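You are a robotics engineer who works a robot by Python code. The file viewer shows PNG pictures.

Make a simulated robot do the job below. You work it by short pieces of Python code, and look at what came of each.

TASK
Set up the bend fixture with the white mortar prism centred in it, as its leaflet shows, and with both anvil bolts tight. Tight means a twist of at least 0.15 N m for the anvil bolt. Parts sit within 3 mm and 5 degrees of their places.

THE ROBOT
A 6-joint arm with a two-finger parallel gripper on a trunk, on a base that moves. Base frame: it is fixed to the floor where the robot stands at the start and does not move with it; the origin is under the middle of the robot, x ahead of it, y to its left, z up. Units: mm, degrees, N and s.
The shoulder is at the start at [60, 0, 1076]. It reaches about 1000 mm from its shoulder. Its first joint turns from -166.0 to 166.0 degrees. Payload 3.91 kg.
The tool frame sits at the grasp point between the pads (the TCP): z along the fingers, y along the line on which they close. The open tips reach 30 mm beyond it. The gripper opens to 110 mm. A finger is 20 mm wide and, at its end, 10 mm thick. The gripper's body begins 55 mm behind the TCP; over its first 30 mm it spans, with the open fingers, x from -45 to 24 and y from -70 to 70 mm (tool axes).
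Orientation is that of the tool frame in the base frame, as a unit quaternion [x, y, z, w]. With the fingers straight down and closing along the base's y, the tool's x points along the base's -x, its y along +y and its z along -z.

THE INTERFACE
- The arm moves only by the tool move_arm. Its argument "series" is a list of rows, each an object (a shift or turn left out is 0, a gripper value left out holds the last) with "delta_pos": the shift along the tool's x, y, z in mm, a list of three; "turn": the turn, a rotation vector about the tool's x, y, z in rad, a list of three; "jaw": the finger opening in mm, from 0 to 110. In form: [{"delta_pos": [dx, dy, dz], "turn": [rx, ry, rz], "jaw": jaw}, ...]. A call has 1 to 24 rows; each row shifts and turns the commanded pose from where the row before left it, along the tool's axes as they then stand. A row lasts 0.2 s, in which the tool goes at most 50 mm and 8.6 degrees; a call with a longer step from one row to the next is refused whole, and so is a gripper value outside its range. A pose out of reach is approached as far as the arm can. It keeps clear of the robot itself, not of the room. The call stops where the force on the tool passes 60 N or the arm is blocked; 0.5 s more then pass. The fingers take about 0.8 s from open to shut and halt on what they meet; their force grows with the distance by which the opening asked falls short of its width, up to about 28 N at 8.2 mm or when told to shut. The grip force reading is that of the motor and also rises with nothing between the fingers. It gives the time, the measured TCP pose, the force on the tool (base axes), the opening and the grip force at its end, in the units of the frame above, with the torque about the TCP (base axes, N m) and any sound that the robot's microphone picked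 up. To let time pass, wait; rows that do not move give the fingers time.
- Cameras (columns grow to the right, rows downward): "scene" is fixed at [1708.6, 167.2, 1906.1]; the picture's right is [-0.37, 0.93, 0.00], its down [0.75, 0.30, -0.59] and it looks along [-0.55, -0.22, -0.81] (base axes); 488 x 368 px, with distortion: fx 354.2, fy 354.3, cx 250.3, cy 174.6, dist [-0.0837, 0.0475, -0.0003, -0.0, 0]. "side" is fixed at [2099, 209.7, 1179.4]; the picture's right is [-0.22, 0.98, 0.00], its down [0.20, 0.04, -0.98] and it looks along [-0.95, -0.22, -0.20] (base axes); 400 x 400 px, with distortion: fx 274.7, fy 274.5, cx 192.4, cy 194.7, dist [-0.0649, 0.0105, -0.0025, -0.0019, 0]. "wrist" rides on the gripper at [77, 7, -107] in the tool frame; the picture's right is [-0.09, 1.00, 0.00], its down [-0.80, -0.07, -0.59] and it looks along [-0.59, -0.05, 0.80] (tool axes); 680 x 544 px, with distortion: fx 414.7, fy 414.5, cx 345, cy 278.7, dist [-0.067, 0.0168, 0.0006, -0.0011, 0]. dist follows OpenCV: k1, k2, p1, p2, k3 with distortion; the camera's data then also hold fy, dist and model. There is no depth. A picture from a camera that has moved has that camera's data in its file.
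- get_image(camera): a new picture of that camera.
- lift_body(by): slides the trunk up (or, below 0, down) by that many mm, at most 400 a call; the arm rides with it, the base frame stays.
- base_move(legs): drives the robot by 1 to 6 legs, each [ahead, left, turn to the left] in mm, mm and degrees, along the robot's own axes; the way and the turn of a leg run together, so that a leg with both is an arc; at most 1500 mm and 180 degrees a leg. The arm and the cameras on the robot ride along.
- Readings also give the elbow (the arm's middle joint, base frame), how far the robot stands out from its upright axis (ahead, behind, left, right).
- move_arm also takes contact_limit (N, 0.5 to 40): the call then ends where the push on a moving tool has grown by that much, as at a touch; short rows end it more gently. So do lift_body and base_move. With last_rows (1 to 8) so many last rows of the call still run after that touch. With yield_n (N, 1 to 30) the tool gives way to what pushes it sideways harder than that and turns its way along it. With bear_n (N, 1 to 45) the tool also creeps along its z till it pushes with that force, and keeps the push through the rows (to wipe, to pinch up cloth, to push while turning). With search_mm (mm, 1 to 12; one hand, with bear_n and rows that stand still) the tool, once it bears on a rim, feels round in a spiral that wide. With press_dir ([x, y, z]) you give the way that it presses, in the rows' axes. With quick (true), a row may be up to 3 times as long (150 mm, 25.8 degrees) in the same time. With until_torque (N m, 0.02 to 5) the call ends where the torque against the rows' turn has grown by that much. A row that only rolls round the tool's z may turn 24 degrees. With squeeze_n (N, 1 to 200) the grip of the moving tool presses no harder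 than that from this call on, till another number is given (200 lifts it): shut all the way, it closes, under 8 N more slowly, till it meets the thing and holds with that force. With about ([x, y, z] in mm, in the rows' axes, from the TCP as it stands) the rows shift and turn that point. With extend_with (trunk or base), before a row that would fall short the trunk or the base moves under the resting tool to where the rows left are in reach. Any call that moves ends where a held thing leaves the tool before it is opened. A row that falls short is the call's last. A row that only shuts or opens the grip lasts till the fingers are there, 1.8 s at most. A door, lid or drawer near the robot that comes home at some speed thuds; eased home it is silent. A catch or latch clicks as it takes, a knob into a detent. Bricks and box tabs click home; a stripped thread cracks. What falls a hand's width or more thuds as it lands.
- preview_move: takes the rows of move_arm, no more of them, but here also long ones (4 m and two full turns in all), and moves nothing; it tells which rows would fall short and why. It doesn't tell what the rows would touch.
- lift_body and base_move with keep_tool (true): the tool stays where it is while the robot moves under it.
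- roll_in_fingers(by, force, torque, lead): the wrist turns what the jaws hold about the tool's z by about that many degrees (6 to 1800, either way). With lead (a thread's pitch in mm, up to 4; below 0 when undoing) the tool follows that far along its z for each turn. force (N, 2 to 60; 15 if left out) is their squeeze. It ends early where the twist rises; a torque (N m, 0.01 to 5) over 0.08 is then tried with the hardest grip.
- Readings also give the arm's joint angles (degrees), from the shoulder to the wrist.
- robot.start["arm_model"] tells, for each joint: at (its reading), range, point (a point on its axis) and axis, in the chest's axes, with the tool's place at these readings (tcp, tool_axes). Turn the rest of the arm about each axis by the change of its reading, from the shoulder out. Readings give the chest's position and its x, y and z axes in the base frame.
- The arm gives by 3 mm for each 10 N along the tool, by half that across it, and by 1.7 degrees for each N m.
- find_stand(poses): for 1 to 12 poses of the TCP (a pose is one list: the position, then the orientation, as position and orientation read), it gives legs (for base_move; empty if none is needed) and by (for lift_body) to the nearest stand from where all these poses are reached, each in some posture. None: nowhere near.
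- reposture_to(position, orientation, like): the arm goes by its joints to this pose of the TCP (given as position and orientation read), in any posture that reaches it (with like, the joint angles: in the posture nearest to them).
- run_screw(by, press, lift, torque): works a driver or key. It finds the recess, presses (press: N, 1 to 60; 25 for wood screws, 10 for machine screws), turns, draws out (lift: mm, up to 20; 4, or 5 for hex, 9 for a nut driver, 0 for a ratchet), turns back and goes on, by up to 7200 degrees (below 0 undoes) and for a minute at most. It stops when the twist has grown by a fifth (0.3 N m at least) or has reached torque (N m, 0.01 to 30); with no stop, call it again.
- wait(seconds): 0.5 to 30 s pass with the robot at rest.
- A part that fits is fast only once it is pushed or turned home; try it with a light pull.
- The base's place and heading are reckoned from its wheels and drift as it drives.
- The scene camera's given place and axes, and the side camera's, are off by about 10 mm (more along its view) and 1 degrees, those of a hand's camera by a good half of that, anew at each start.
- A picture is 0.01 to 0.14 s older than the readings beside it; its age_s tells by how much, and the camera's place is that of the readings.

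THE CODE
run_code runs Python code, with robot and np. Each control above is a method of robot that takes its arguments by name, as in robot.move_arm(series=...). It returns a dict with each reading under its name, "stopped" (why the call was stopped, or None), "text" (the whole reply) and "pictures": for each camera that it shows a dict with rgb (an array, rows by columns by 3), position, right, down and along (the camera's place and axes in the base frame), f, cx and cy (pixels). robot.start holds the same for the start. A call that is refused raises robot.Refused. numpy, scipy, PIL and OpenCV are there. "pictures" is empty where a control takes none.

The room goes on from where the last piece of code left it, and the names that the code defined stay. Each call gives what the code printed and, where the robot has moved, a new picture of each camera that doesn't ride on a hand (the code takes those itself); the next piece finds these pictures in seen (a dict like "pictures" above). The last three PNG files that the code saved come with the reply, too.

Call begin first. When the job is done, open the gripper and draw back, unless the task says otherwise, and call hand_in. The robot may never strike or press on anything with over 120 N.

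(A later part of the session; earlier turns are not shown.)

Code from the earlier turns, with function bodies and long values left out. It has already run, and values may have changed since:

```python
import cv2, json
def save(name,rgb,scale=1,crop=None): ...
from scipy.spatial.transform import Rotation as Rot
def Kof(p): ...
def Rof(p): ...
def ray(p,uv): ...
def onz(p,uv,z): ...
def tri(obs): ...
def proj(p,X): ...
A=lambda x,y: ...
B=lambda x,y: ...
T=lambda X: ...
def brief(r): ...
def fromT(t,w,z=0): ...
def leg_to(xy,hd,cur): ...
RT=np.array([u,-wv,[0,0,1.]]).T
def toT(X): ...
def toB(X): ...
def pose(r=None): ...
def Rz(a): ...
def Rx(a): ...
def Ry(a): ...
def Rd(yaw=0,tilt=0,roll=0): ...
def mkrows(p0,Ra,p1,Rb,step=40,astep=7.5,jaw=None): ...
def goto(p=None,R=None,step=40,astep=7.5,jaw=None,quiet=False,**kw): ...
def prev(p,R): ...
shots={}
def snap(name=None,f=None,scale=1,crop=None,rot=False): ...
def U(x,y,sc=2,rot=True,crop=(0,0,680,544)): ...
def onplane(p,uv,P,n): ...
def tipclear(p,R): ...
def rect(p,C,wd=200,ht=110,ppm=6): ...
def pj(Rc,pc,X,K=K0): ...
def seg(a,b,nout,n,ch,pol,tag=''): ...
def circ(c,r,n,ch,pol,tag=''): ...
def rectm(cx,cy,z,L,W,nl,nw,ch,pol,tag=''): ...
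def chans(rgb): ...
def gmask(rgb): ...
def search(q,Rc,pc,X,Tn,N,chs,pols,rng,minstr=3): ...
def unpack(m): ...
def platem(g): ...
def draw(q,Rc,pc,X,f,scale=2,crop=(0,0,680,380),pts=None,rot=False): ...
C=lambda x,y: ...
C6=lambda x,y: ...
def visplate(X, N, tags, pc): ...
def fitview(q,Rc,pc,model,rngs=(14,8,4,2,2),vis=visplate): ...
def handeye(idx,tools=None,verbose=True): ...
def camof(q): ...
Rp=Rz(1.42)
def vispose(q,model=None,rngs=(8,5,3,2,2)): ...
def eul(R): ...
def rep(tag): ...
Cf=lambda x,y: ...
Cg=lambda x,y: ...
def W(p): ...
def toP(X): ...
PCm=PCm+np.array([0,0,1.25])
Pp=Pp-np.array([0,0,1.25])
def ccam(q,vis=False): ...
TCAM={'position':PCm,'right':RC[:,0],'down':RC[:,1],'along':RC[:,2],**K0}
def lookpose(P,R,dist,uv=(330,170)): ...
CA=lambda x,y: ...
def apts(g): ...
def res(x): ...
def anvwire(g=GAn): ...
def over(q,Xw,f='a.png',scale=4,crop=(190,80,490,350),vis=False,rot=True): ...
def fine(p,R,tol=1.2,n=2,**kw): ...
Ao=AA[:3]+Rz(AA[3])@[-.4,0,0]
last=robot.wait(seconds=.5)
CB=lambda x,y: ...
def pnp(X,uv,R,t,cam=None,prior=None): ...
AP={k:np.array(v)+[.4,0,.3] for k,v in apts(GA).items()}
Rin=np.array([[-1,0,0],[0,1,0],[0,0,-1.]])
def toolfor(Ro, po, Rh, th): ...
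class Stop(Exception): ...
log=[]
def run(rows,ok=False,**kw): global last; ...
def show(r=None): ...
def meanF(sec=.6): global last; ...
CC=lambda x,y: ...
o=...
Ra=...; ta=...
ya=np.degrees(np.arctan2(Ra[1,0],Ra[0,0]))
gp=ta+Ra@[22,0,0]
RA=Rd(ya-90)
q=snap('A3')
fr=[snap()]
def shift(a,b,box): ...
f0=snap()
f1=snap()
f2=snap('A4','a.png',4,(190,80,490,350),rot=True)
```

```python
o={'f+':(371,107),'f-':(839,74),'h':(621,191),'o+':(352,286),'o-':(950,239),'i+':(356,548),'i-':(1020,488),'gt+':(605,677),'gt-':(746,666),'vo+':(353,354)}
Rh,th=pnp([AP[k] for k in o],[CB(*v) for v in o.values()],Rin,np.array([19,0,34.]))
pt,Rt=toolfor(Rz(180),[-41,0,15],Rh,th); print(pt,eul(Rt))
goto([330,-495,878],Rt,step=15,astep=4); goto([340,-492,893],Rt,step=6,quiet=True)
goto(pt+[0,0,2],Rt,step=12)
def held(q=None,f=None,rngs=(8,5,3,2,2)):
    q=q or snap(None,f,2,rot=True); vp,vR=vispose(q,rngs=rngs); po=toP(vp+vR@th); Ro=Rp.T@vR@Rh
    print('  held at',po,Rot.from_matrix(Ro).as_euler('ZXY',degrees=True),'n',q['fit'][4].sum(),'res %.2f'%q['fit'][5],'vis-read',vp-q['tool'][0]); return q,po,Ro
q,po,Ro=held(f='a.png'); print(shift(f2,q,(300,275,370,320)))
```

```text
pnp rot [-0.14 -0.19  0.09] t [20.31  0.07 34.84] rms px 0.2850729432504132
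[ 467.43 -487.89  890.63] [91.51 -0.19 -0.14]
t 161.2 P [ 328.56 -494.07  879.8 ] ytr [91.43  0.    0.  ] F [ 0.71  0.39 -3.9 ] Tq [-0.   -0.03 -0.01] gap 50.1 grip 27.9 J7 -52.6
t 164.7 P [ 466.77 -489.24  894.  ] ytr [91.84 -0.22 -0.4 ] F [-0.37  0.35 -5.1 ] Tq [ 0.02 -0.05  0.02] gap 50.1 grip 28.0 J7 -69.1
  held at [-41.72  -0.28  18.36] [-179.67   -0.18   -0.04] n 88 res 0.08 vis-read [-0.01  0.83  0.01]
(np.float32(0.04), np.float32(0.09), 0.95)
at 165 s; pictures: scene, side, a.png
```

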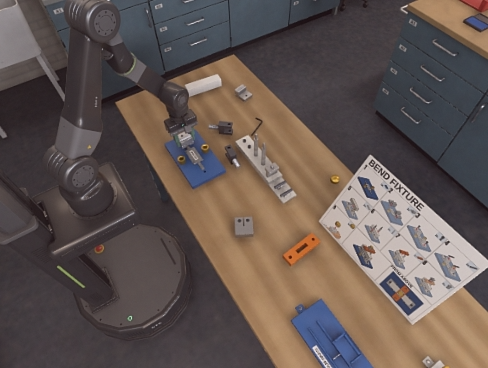

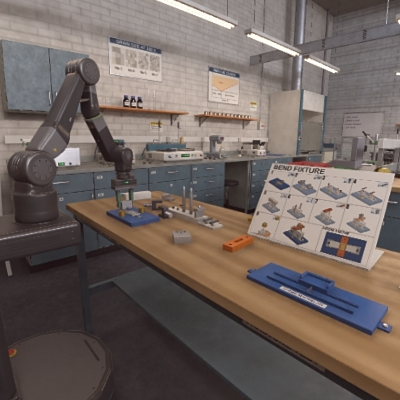

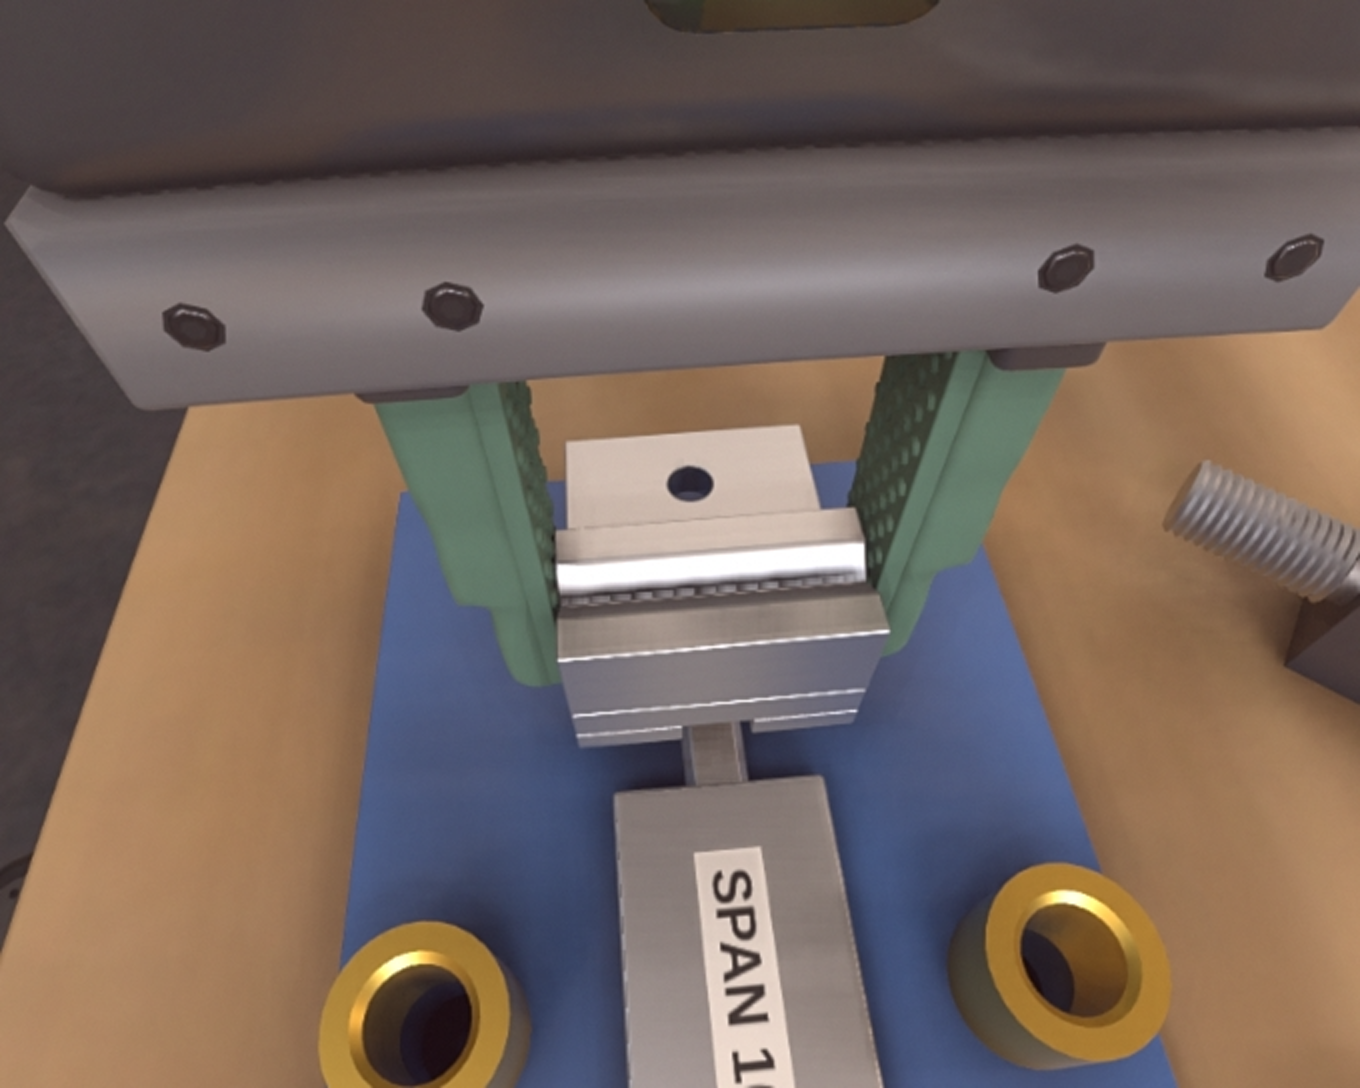

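```python
def rel(d,dR=None,step=4,about=None,**kw):
    # shift d in the plate frame (and turn dR, plate frame, about the tool point 'about')
    p0,Ra=pose(); Rb=Ra if dR is None else Rp@dR@Rp.T@Ra
    p1=p0+Rp@np.array(d,float)
    if about is not None: p1=p1+Ra@about-Rb@about
    return run(mkrows(p0,Ra,p1,Rb,step,2.5),**kw)
def servo(target,Rtar,tol=.35,atol=.3,n=4,ztol=1.0,**kw):
    for i in range(n+1):
        q,po,Ro=held(); e=np.array(target)-po; dR=Rtar@Ro.T; ang=np.degrees(np.linalg.norm(Rot.from_matrix(dR).as_rotvec()))
        if (np.linalg.norm(e[:2])<tol and abs(e[2])<ztol and ang<atol) or i==n: break
        rel(e,dR if ang>atol*.6 else None,step=3,about=th,**kw)
    return q,po,Ro
servo([-40,0,9],Rz(180))
r=rel([0,0,-11],step=1.2,contact_limit=3,ok=True); show(); print(meanF()); q,po,Ro=held(f='a.png')
```

```text
held at [-41.72  -0.28  18.36] [-179.67   -0.17   -0.03] n 88 res 0.08 vis-read [-0.02  0.83  0.  ]
  held at [-39.01  -0.08   8.88] [179.79  -0.04   0.13] n 90 res 0.10 vis-read [0.12 0.34 0.07]
  held at [-39.37   0.01   8.16] [179.81  -0.     0.2 ] n 96 res 0.11 vis-read [-0.16  0.27 -0.48]
  held at [-40.37   0.05   9.09] [-179.69   -0.14   -0.23] n 89 res 0.12 vis-read [-0.05  0.4   0.21]
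  held at [-39.9    0.23   9.01] [-179.7     0.2    -0.42] n 91 res 0.09 vis-read [ 0.11 -0.85 -1.11]
t 169.8 P [ 468.34 -487.49  877.6 ] ytr [91.84  0.15  0.05] F [-0.11 -0.7  -4.1 ] Tq [-0.01 -0.03  0.02] gap 50.1 grip 27.2 J7 -70.5
   >> ["stopped in row 10: the force on the tool changed by as much as was asked; the commanded pose now lies on the row's line, as far along as the tool got"]
[ 0.01 -0.14 -4.21]
  held at [-39.81  -0.2    1.19] [-179.71    0.18   -0.39] n 103 res 0.13 vis-read [ 0.55 -0.42 -0.64]
at 170 s; pictures: scene, side, a.png
```

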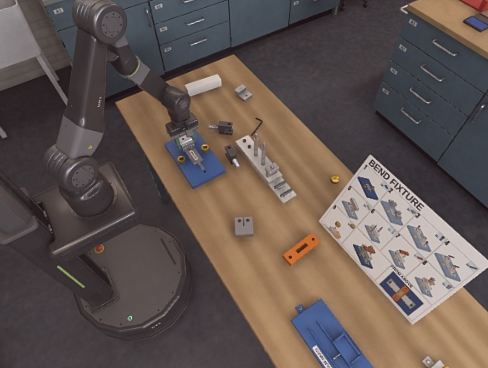

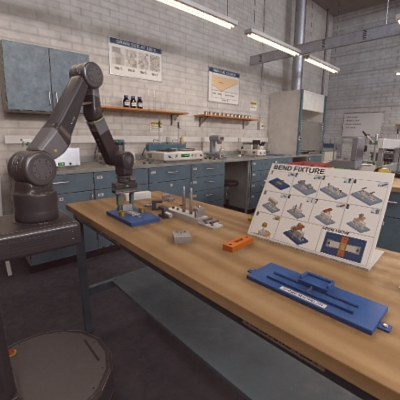

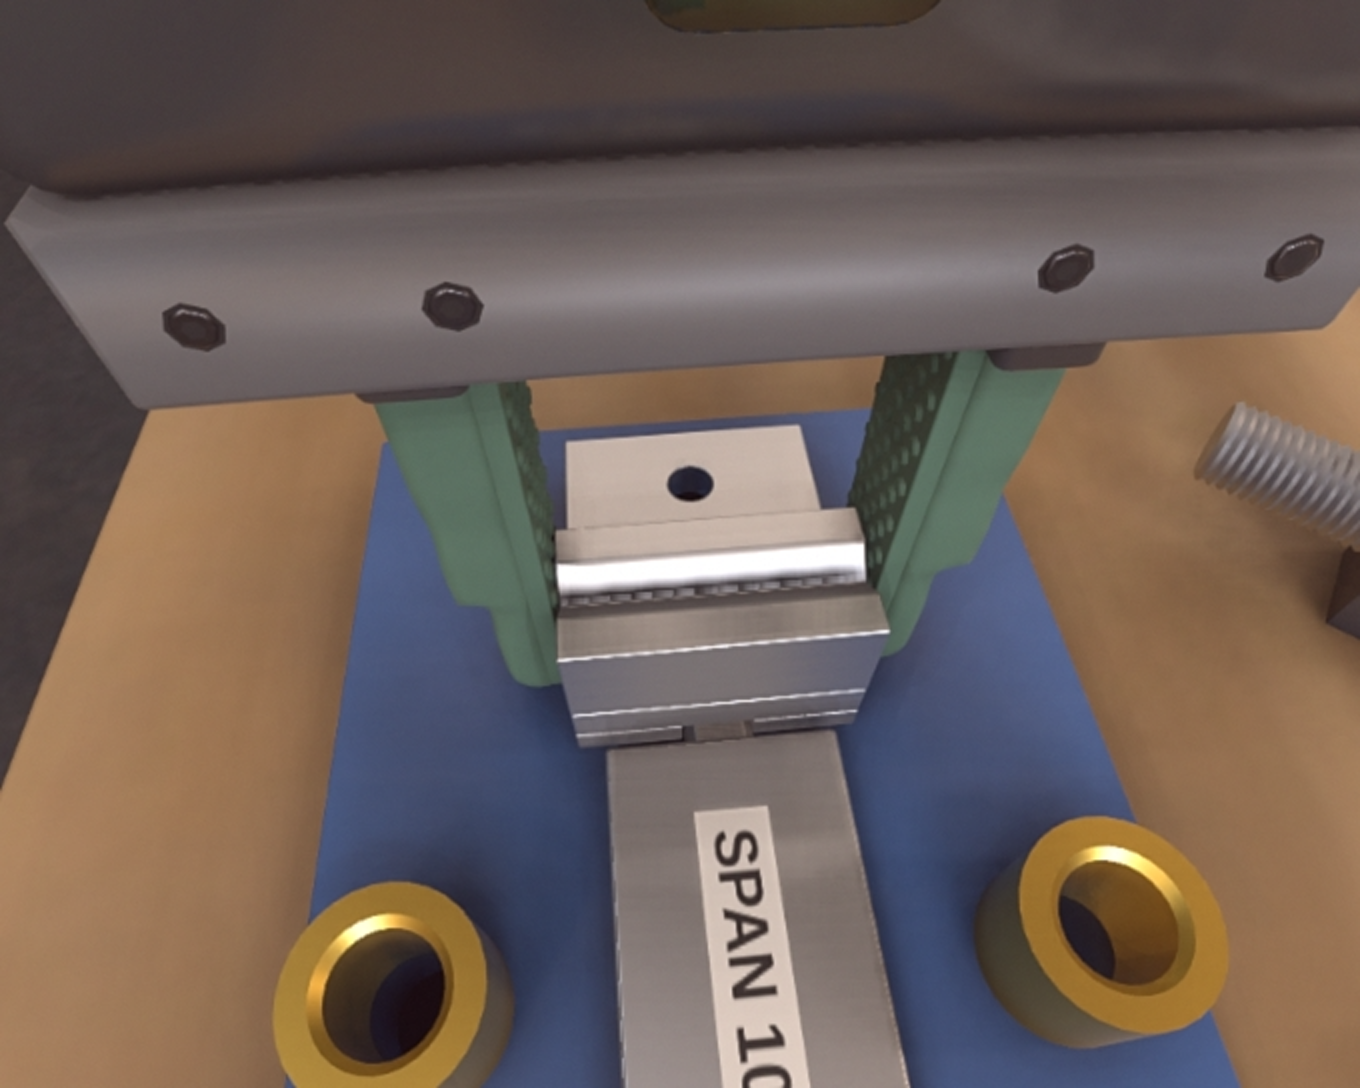

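```python
r=rel([3,0,0],step=.5,contact_limit=3,ok=True); show(); print(meanF()); held()
r=rel([0,0,-1.5],step=.5); print(meanF()); q,po,Ro=held(f='a.png')
```

```text
t 172.0 P [ 470.77 -487.95  876.9 ] ytr [91.84  0.31  0.09] F [-0.62  0.17 -4.7 ] Tq [ 0.    0.01 -0.06] gap 50.1 grip 27.4 J7 -71.1
[-0.7   0.54 -4.12]
  held at [-36.91  -0.2    1.17] [-179.72    0.2    -0.41] n 107 res 0.09 vis-read [ 1.01 -0.01  0.05]
[-0.37  0.71 -1.49]
  held at [-37.56  -0.39   1.16] [179.97   0.17  -0.18] n 105 res 0.11 vis-read [ 0.62 -0.33 -0.44]
at 174 s; pictures: scene, side, a.png
```

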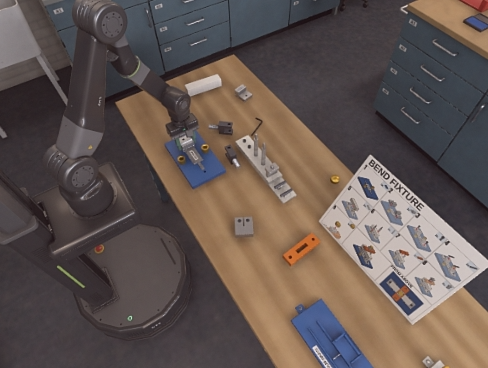

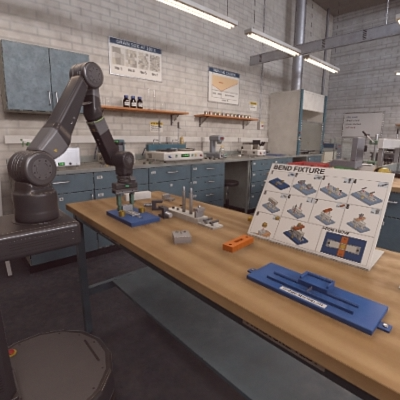

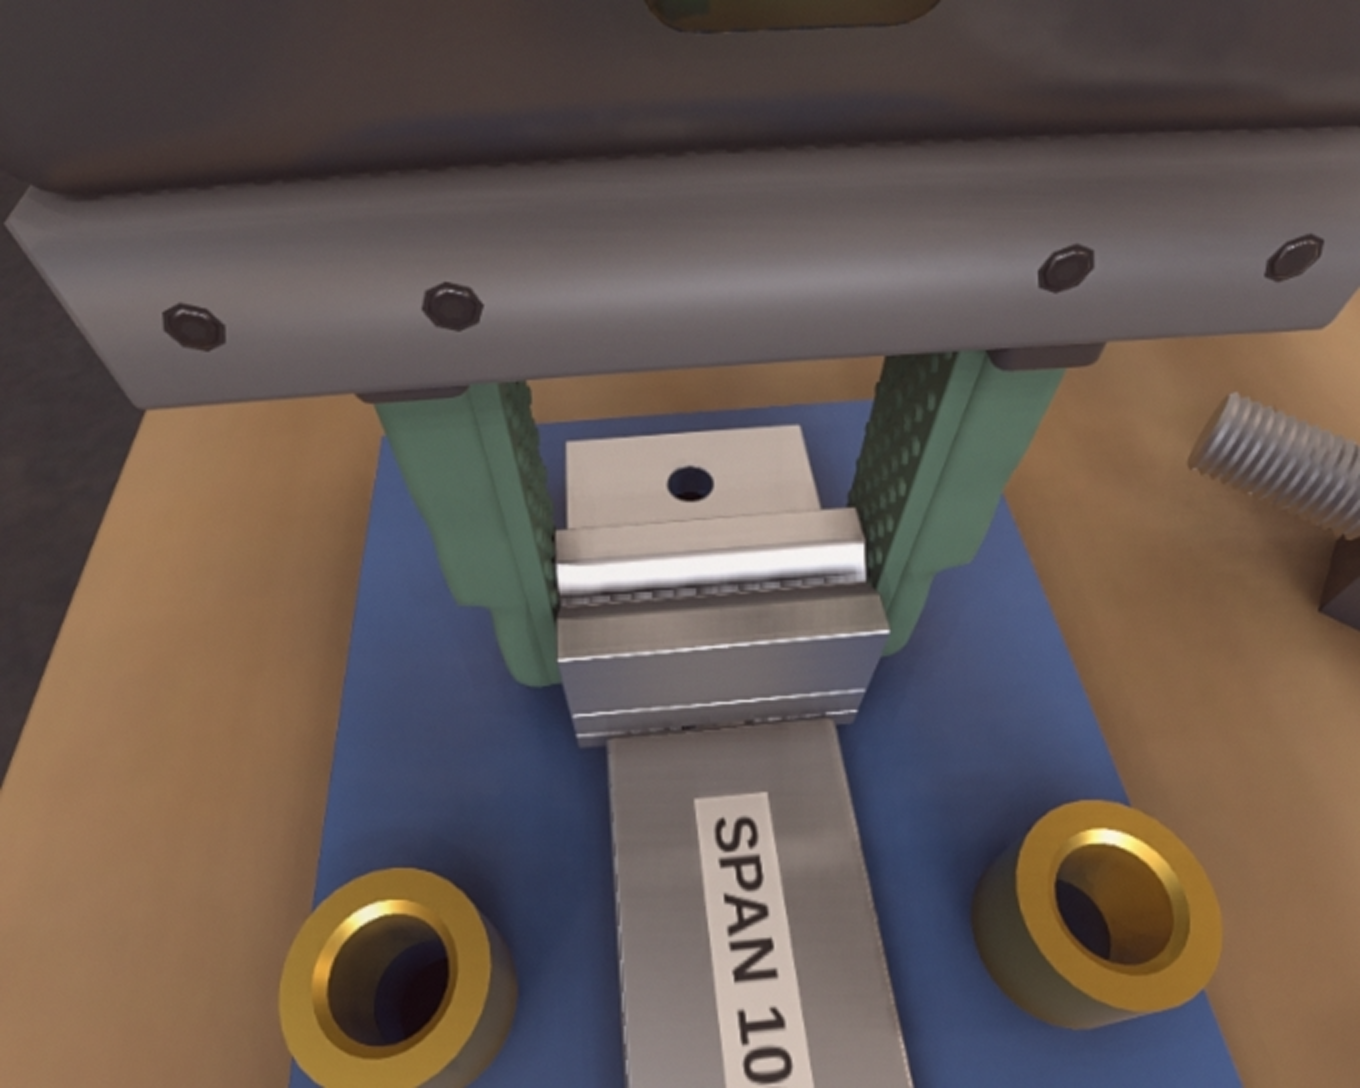

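```python
for i in range(3):
    rel([.7,0.15,0],step=.4); F=meanF(); print(F); q,po,Ro=held()
    if F[0]<-2.5: break
run([{'jaw':66}]); rel([0,0,60],step=10)
def lookdown(P,yaw,dist,tl=None,uv=(335,60)):
    # camera straight above the plate point P
    o,d=ray(TCAM,uv); tl=-np.degrees(np.arctan2(-d[0],d[2])) if tl is None else tl
    R=Rd(yaw,tl); return lookpose(W(P),R,dist,uv),R
p,R=lookdown([-86,0,14],91.4,200); print(p,eul(R)); goto(p,R,jaw=100)
q=snap('H1'); vispose(q); print(q['fit'][4].sum(),q['fit'][5],toP(ccam(q,True)['position']))
over(q,(anvwire()@Rz(180).T+[-38,0,0])@Rp.T+Pp,scale=6,crop=(240,0,440,170),vis=True);
```

```text
[-0.55 -0.32 -1.04]
  held at [-36.97  -0.01   1.15] [-179.99    0.16   -0.15] n 106 res 0.08 vis-read [0.54 0.07 1.54]
[-3.72 -0.64 -1.19]
  held at [-36.81   0.16   1.15] [-179.98    0.16   -0.3 ] n 106 res 0.09 vis-read [0.62 0.13 1.59]
[ 381.25 -482.2   938.34] [91.4  -8.16 -0.  ]
t 181.5 P [ 381.48 -480.72  940.  ] ytr [91.33 -8.41  0.02] F [0.32 0.23 0.2 ] Tq [ 0.01  0.02 -0.01] gap 99.9 grip 0.1 J7 -48.5
41 0.04806972767674207 [-87.62  -4.2  215.03]
at 181 s; pictures: scene, side, a.png
```

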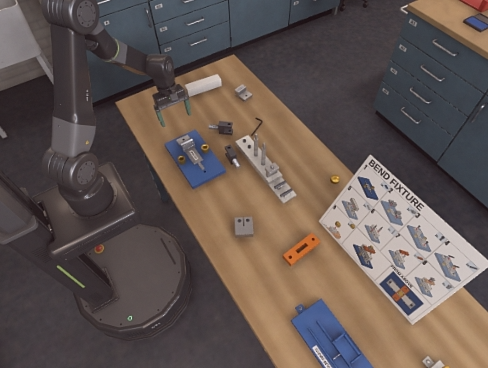

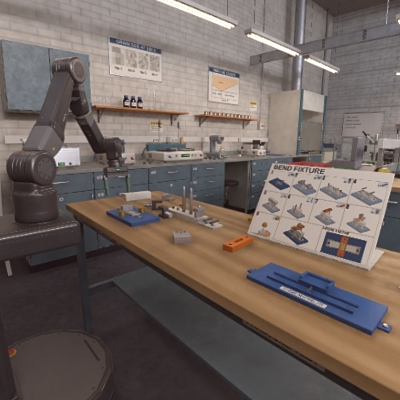

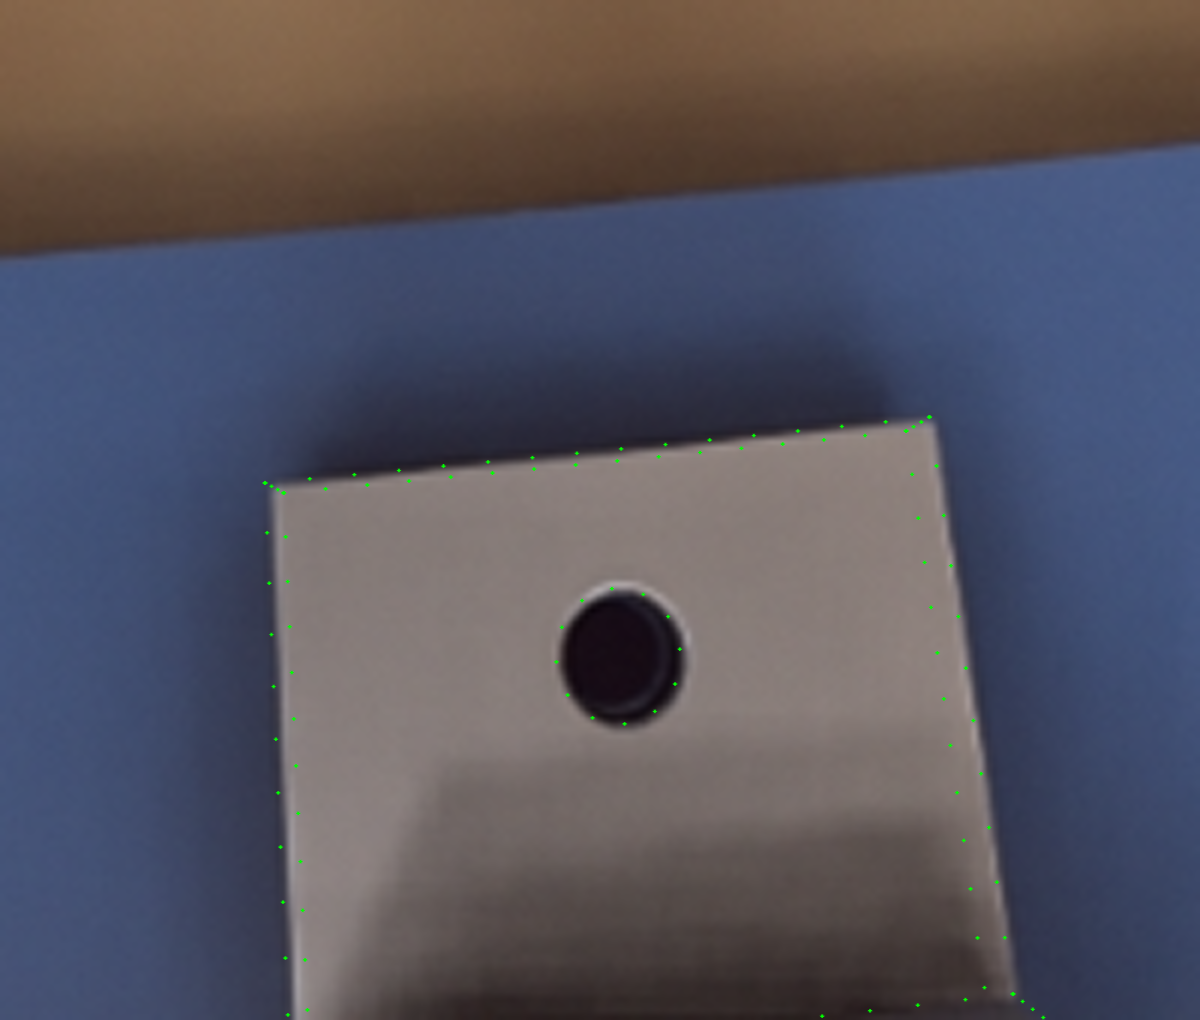

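```python
o={'f+':(905,627),'f-':(922,712),'h':(885,667),'o+':(831,601),'o-':(845,685),'i+':(783,602),'i-':(792,687),'ib-':(788,728),'fb-':(919,726)}
Rb,tb=pnp([AP[k] for k in o],[U(*v) for v in o.values()],Rz(15),np.array([290,-130,823.]),ccam(shots['S1']),prior=np.array([300,300,0,0,0,1]))
yb=np.degrees(np.arctan2(Rb[1,0],Rb[0,0])); gp=tb+Rb@[21,0,0]; print(yb,gp)
goto([380,-400,1000],Rd(30,0))
for yaw in (yb-90,yb+90):
    for z in (930,857):
        print(yaw,z); prev([gp[0],gp[1],z],Rd(yaw))
```

```text
pnp rot [ 0.21 -0.23 -1.21] t [ 293.56 -151.97  821.62] rms px 0.45755863019948084
13.78737962233788 [ 313.95 -146.96  821.72]
t 183.8 P [ 381.4  -399.93  997.4 ] ytr [30.16  0.1   0.23] F [-0.49  0.51 -0.3 ] Tq [-0.02 -0.    0.  ] gap 99.9 grip 0.1 J7 -3.1
-76.21262037766212 930
every row is in reach
-76.21262037766212 857
every row is in reach
103.78737962233788 930
every row is in reach
103.78737962233788 857
every row is in reach
at 184 s; pictures: scene, side
```

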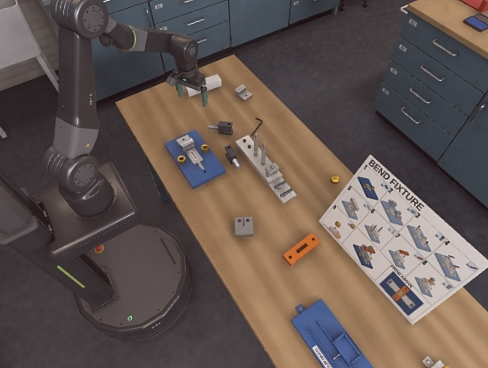

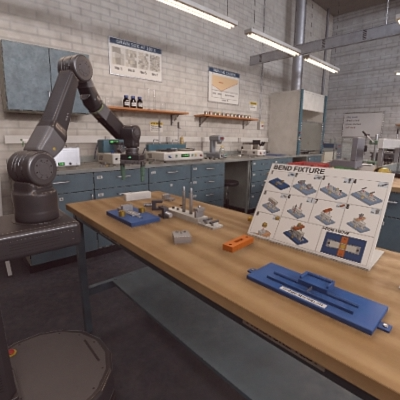

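```python
RB=Rd(yb-90)
goto([gp[0],gp[1]-40,950],RB,jaw=80); goto([gp[0],gp[1],897],RB,step=15); print(last['joint angles'])
q=snap('B3'); over(q,anvwire()@Rb.T+tb);
```

```text
t 187.8 P [ 311.09 -189.13  951.7 ] ytr [-76.38  -0.06  -0.1 ] F [-0.87 -0.51 -0.1 ] Tq [ 0.03 -0.   -0.02] gap 80.0 grip 0.1 J7 100.7
t 189.2 P [ 316.43 -146.02  896.3 ] ytr [-76.29  -0.13  -0.19] F [-0.04  0.22 -0.1 ] Tq [0.   0.01 0.01] gap 80.0 grip 0.1 J7 99.1
[-20.9, 78.6, 0.0, 20.5, 0.1, 80.9, 99.1]
at 189 s; pictures: scene, side, a.png
```

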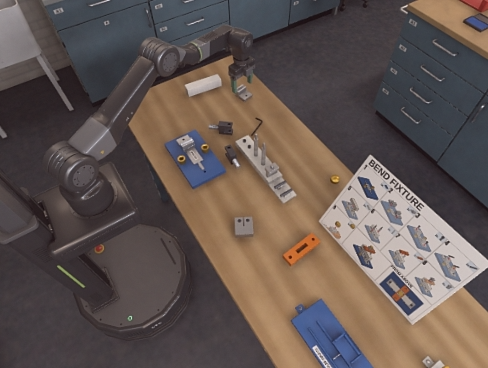

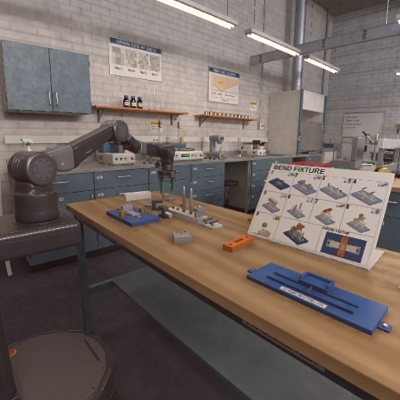

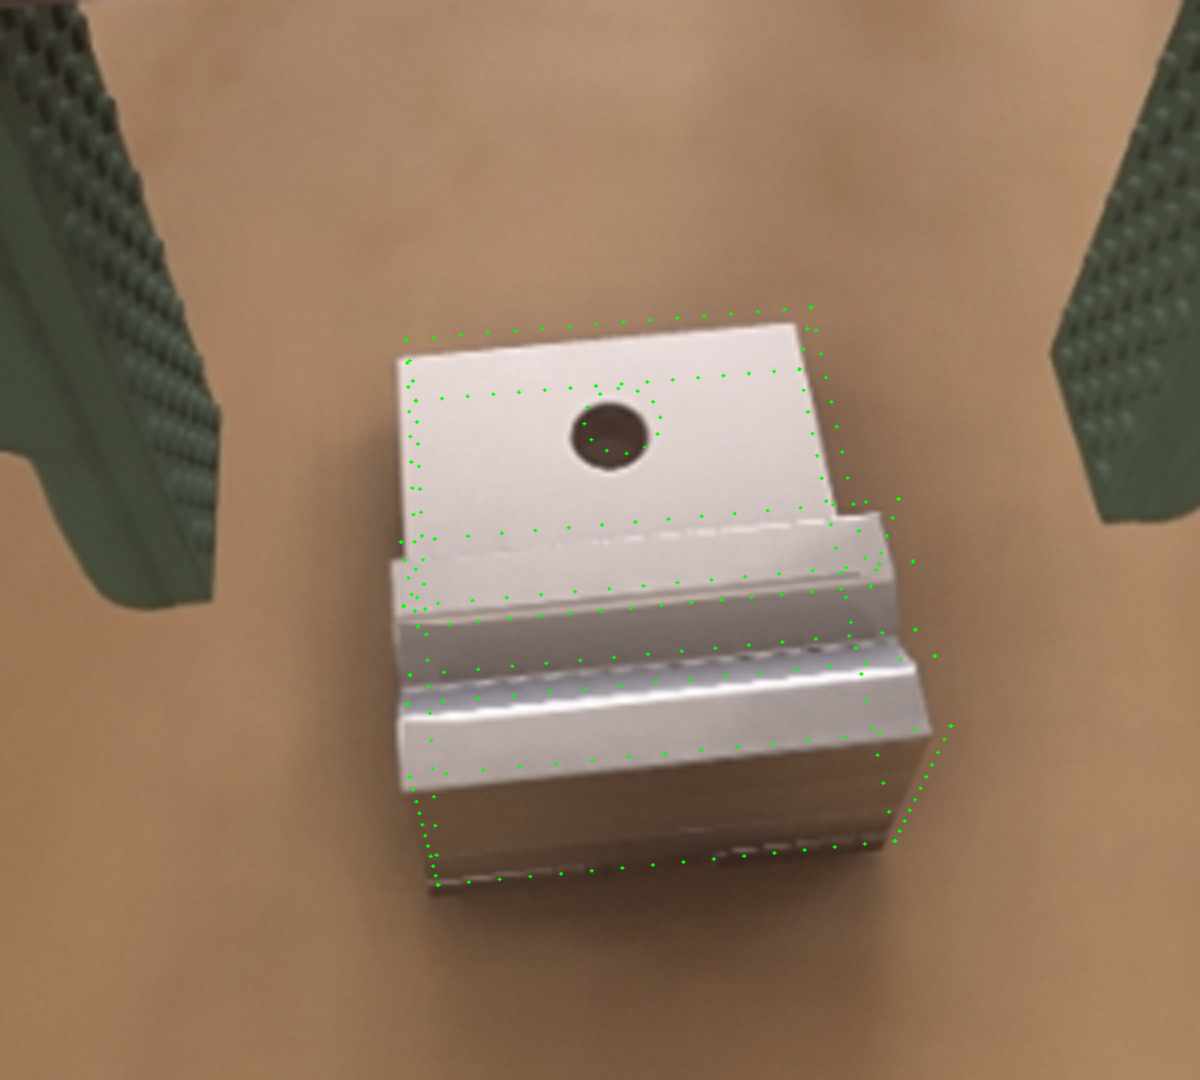

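```python
o={'f+':(397,358),'f-':(795,323),'h':(610,436),'o+':(391,562),'o-':(880,513),'i+':(402,792),'i-':(932,732),'ib+':(431,896),'ib-':(884,849)}
c=ccam(shots['B3'])
Rb,tb=pnp([AP[k] for k in o],[CB(*v) for v in o.values()],Rb,tb,c,prior=np.array([300,300,0,0,0,0]))
yb=np.degrees(np.arctan2(Rb[1,0],Rb[0,0])); gp=tb+Rb@[20.5,0,0]; RB=Rd(yb-90)
tp=c['position']-shots['B3']['tool'][1]@PCm; d=np.array([gp[0],gp[1],tb[2]+34.5])-tp; print(yb,d)
goto(pose()[0]+d,RB,step=8,contact_limit=5)
run([{'jaw':0}]); run([{},{}]); show(); f0=snap()
goto(pose()[0]+[0,0,16],None,step=4); print(meanF(1.5)); f2=snap('B4','a.png',4,(190,80,490,350),rot=True); print(shift(f0,f2,(300,275,370,320)))
```

```text
pnp rot [-0.35  0.27  0.6 ] t [ 292.08 -151.26  820.93] rms px 0.2763193040673302
14.38804652551719 [ -3.7   -0.21 -40.64]
t 191.2 P [ 311.94 -144.94  854.9 ] ytr [-75.3    0.38   0.15] F [ 0.42 -0.07 -0.2 ] Tq [-0.03 -0.02 -0.01] gap 80.0 grip 0.0 J7 98.6
t 193.1 P [ 312.36 -145.01  855.3 ] ytr [-75.4    0.44  -0.16] F [-0.63  0.53  0.8 ] Tq [-0.09  0.09  0.02] gap 50.0 grip 28.1 J7 98.5
   >> ['mean force: [0.22, -0.1, 0.94]']
t 194.3 P [ 311.58 -144.95  873.  ] ytr [-75.4    0.19   0.28] F [-0.08 -0.06 -4.2 ] Tq [-0.03  0.02  0.  ] gap 50.0 grip 28.2 J7 98.5
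[-0.05  0.14 -4.73]
(np.float32(0.01), np.float32(0.09), 1.0)
at 196 s; pictures: scene, side, a.png
```

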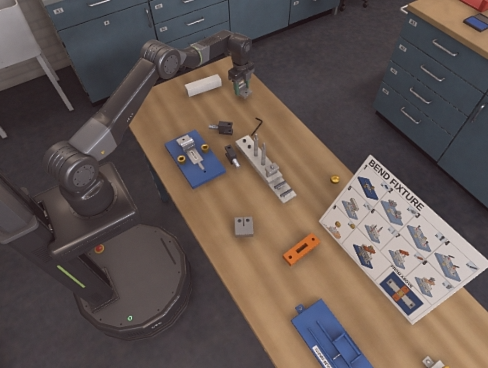

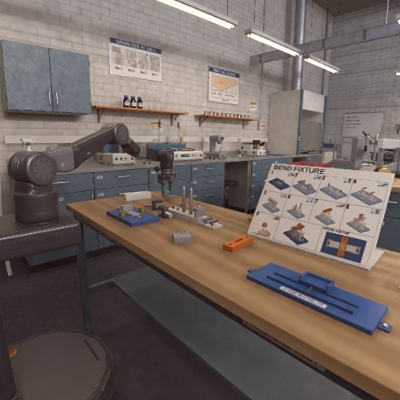

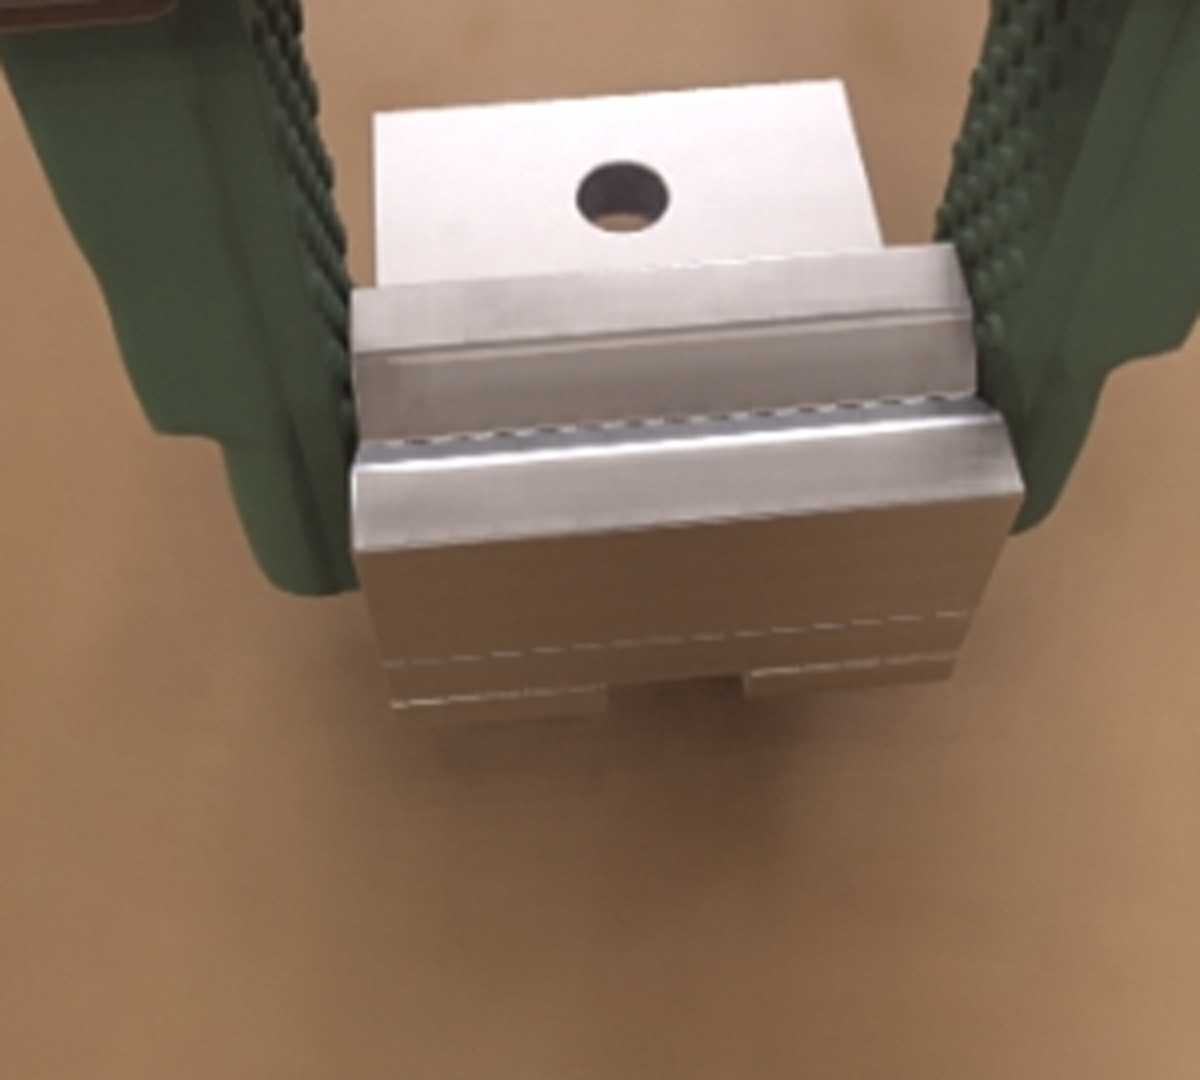

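```python
o={'f+':(374,114),'f-':(842,79),'h':(623,197),'o+':(351,290),'o-':(953,243),'i+':(355,553),'i-':(1024,491),'gt+':(606,685),'gt-':(746,674),'vo+':(352,354)}
Rh,th=pnp([AP[k] for k in o],[CB(*v) for v in o.values()],Rin,np.array([19,0,34.]))
th=th+np.array([-.85,-.1,1.15])
pt,Rt=toolfor(Rz(0),[41,0,45],Rh,th); print(pt,eul(Rt))
goto([320,-470,880],Rt,step=15,astep=4); goto([340,-485,pt[2]],Rt,step=8,quiet=True)
goto(pt,Rt,step=15); held()
rel([0,0,-28],step=5)
q,po,Ro=servo([40,0,9],Rz(0),n=3); save('a.png',q['rgb'][::-1,::-1],2); print(shift(f2,q,(300,275,370,320)))
```

```text
pnp rot [-0.04  0.48  0.27] t [21.38  0.09 34.13] rms px 0.47742764545570593
[ 590.05 -484.67  921.31] [-88.31   0.48  -0.04]
t 200.7 P [ 317.98 -469.39  879.4 ] ytr [-88.16   0.77  -0.02] F [ 0.12 -0.16 -4.4 ] Tq [-0.04 -0.01  0.  ] gap 50.0 grip 27.8 J7 127.3
t 206.9 P [ 588.76 -485.89  920.7 ] ytr [-88.32   0.56  -0.17] F [ 0.01 -0.36 -4.9 ] Tq [ 0.03  0.03 -0.02] gap 50.0 grip 28.2 J7 93.2
  held at [39.49 -1.37 45.49] [ 0.   -0.16 -0.1 ] n 87 res 0.08 vis-read [-0.25 -0.08  1.13]
  held at [40.62 -1.64 17.83] [-0.   -0.14 -0.01] n 88 res 0.13 vis-read [-1.25 -0.56 -0.47]
  held at [40.77  0.62  8.82] [-0.01 -0.15 -0.05] n 88 res 0.15 vis-read [ 0.11 -0.08  0.05]
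  held at [39.62  0.07  8.59] [-0.01 -0.17 -0.03] n 84 res 0.10 vis-read [-0.8  -0.61 -1.19]
  held at [39.45 -0.12  8.71] [ 0.   -0.15 -0.03] n 87 res 0.15 vis-read [-0.98 -0.95 -1.07]
(np.float32(0.17), np.float32(-0.21), 0.98)
at 210 s; pictures: scene, side, a.png
```

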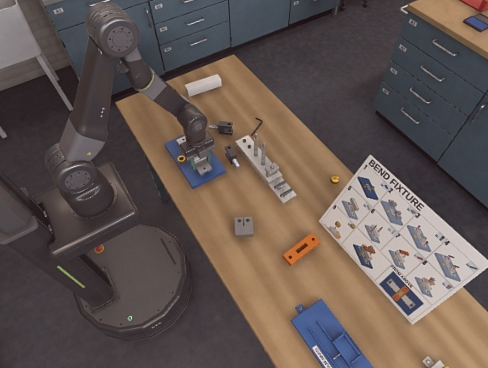

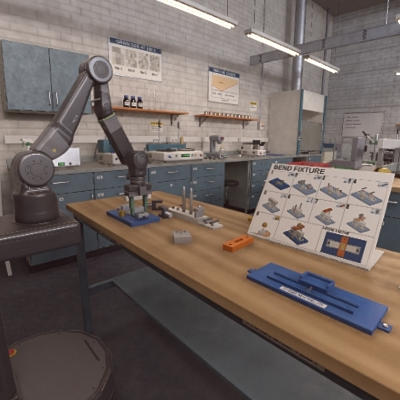

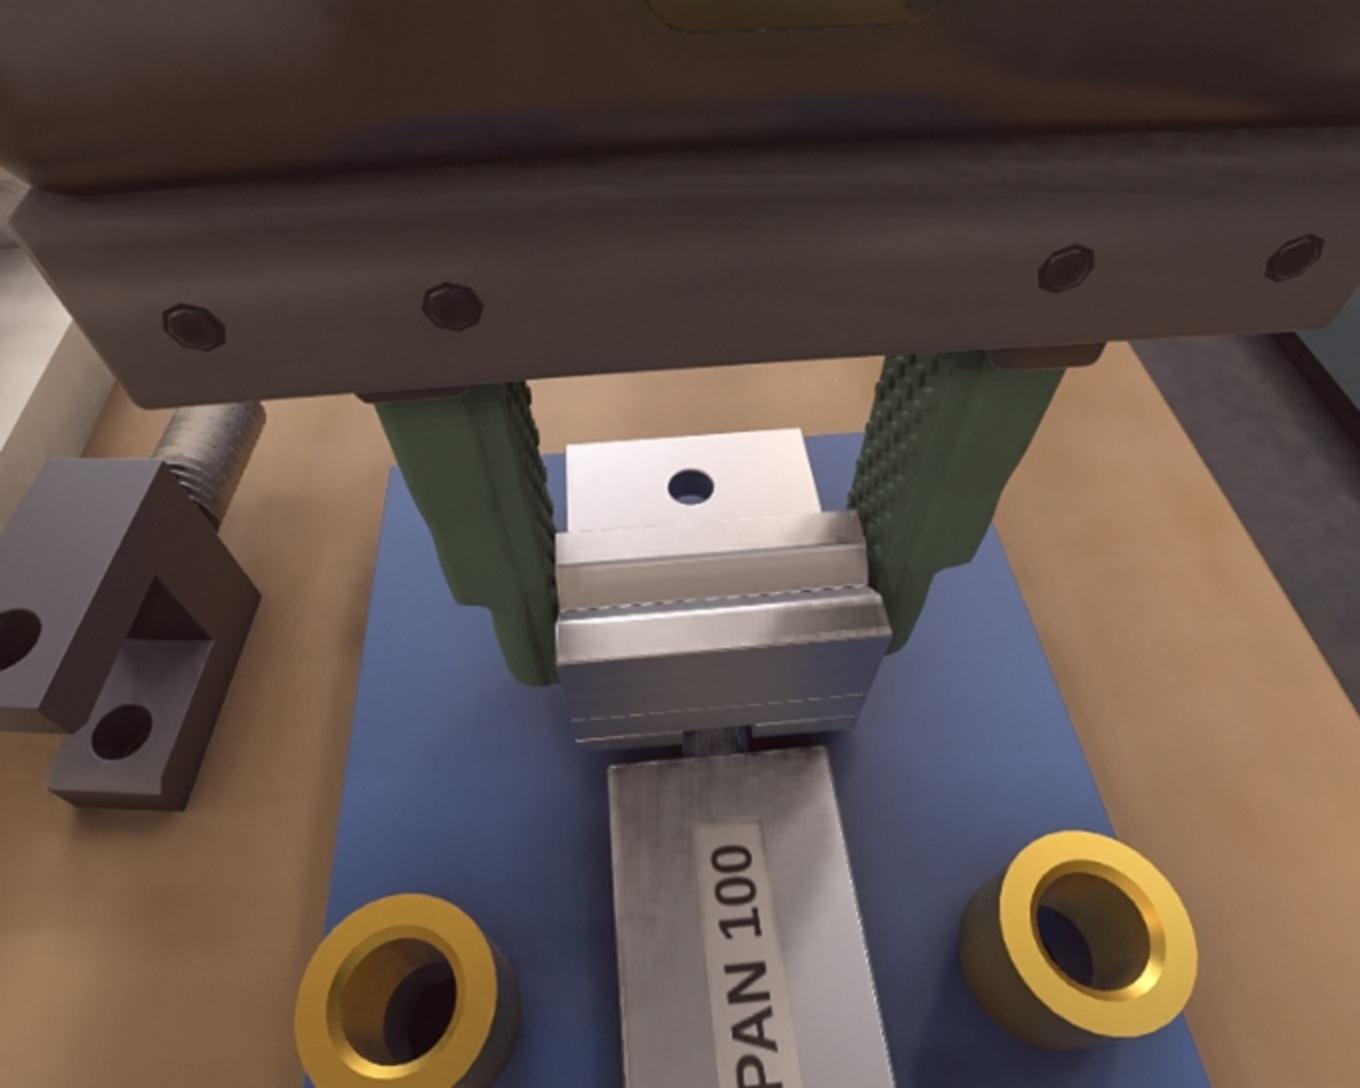

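```python
r=rel([0.4,0,-11],step=1.2,contact_limit=3,ok=True); F=meanF(); print(F); q,po,Ro=held()
assert po[2]<1.5
rel([0,0,-1.2],step=.5); print(meanF()); q,po,Ro=held()
for i in range(7):
    rel([-.8,np.clip(-po[1],-.3,.3),0],step=.4); F=meanF(); print(F); q,po,Ro=held()
    if F[0]>2.5 and po[0]<38.4: break
save('a.png',q['rgb'][::-1,::-1],2)
```

```text
[-0.13 -0.17 -4.35]
  held at [40.25  0.05  0.25] [ 0.   -0.14  0.01] n 99 res 0.18 vis-read [-0.72 -0.31 -0.85]
[ 0.78 -0.38 -1.35]
  held at [40.12 -0.16  0.2 ] [-0.03 -0.01  0.  ] n 98 res 0.16 vis-read [-0.67 -0.37 -0.8 ]
[ 0.66 -0.13  1.89]
  held at [39.23  0.08  0.15] [-0.01  0.04  0.04] n 98 res 0.17 vis-read [-0.89  0.8  -0.76]
[ 0.89 -0.14  1.79]
  held at [38.41  0.23  0.15] [-0.    0.03  0.07] n 95 res 0.18 vis-read [-0.56 -0.46 -1.27]
[ 1.43 -0.15  1.67]
  held at [37.79  0.27  0.15] [-0.05  0.04  0.05] n 99 res 0.17 vis-read [ 0.51 -0.58  0.24]
[4.31 1.45 2.09]
  held at [37.76  0.27  0.14] [-0.11  0.03  0.05] n 99 res 0.18 vis-read [ 0.48 -0.6   0.23]
at 221 s; pictures: scene, side, a.png
```

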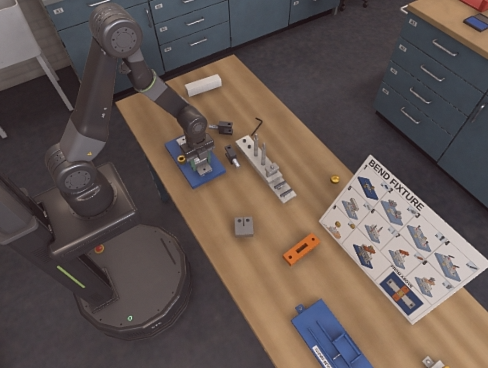

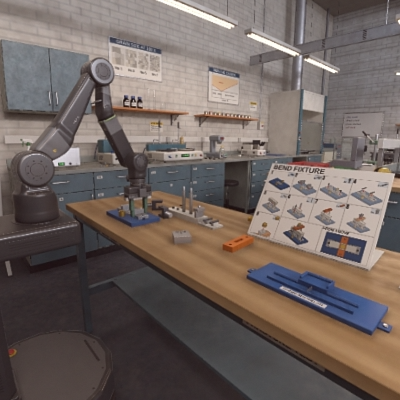

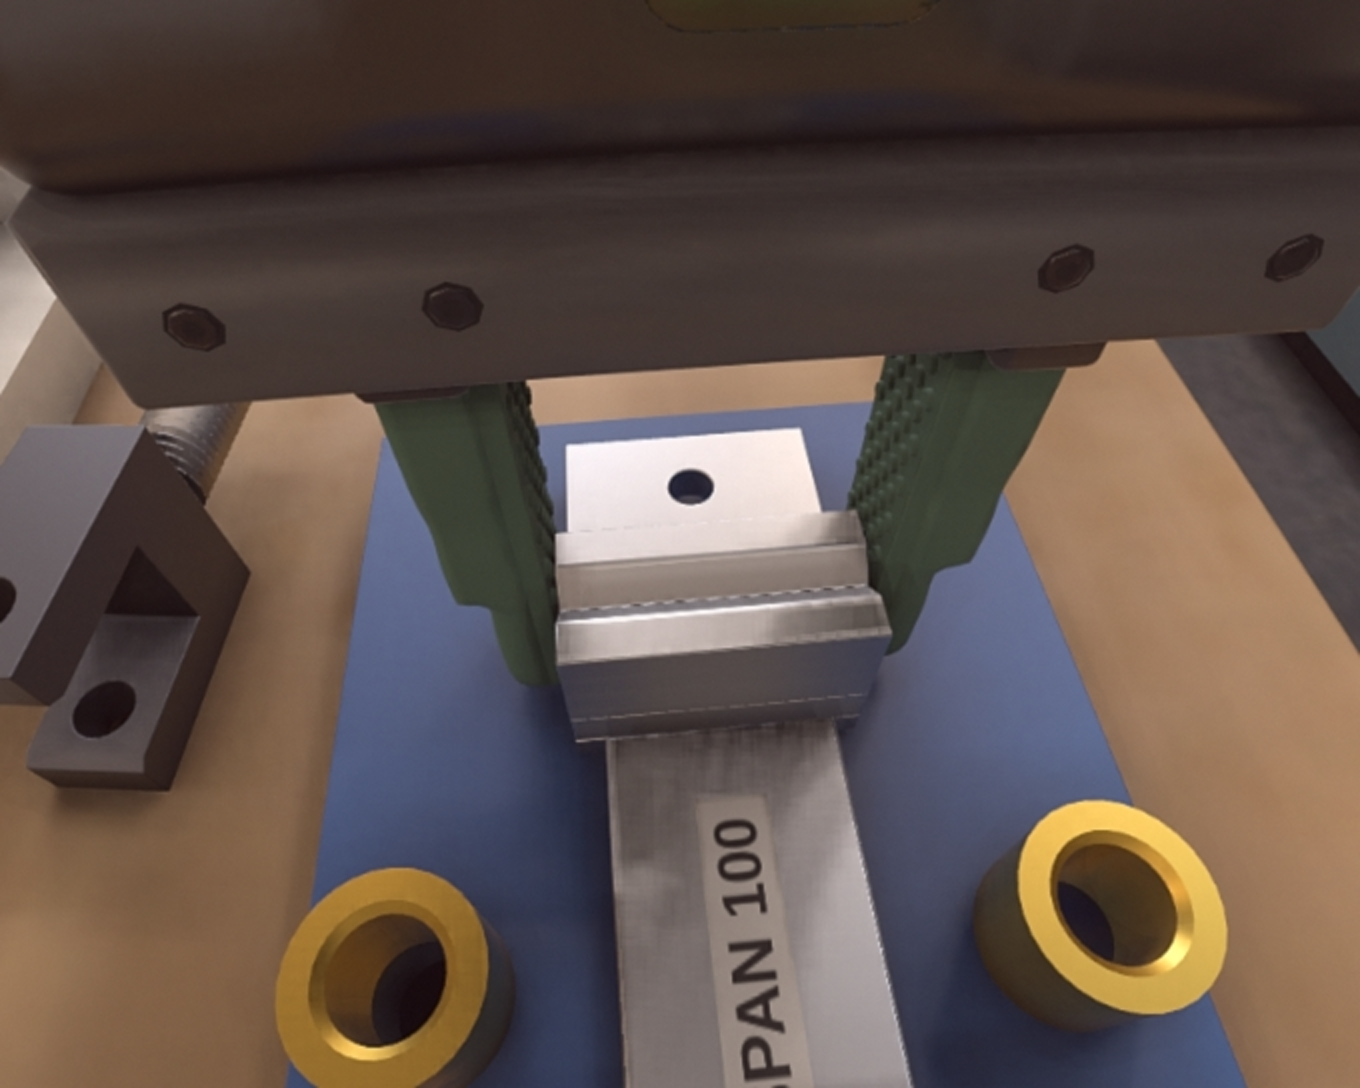

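```python
run([{'jaw':66}]); rel([0,0,60],step=10)
p,R=lookdown([86,0,14],-88.6,200); goto(p,R,jaw=110)
q=snap('H2'); vispose(q); print(q['fit'][4].sum(),q['fit'][5],toP(ccam(q,True)['position']))
over(q,(anvwire()+[38,0,0])@Rp.T+Pp,scale=4,crop=(240,0,440,170),vis=True);
goto(pose()[0]+[-50,0,90],Rd(-40,0),quiet=True)
R=Rd(0,25); p=lookpose([650,-290,890],R,290,(335,170)); goto(p,R); snap('R0','b.png',2,rot=True)
R=Rd(-60,10); p=lookpose([640,-290,890],R,300,(335,170)); print(p); goto(p,R); snap('R1','c.png',2,rot=True);
```

```text
t 225.0 P [ 679.38 -486.61  937.8 ] ytr [-88.4   -8.2    0.19] F [-0.18 -1.12  0.2 ] Tq [ 0.03 -0.02 -0.02] gap 110.0 grip 0.0 J7 66.7
40 0.09222067075577131 [ 89.15  15.55 212.65]
t 229.0 P [ 647.8  -384.79 1024.5 ] ytr [ 0.14 24.75 -0.02] F [-0.06  0.08  0.4 ] Tq [-0.02  0.05  0.02] gap 110.0 grip 0.1 J7 -7.5
[ 585.17 -319.77 1053.71]
t 231.2 P [ 585.65 -317.31 1054.5 ] ytr [-60.2   10.08  -0.11] F [-1.03  0.74  0.4 ] Tq [-0.03 -0.01 -0.03] gap 110.0 grip 0.0 J7 71.5
at 231 s; pictures: scene, side, a.png, b.png, c.png
```

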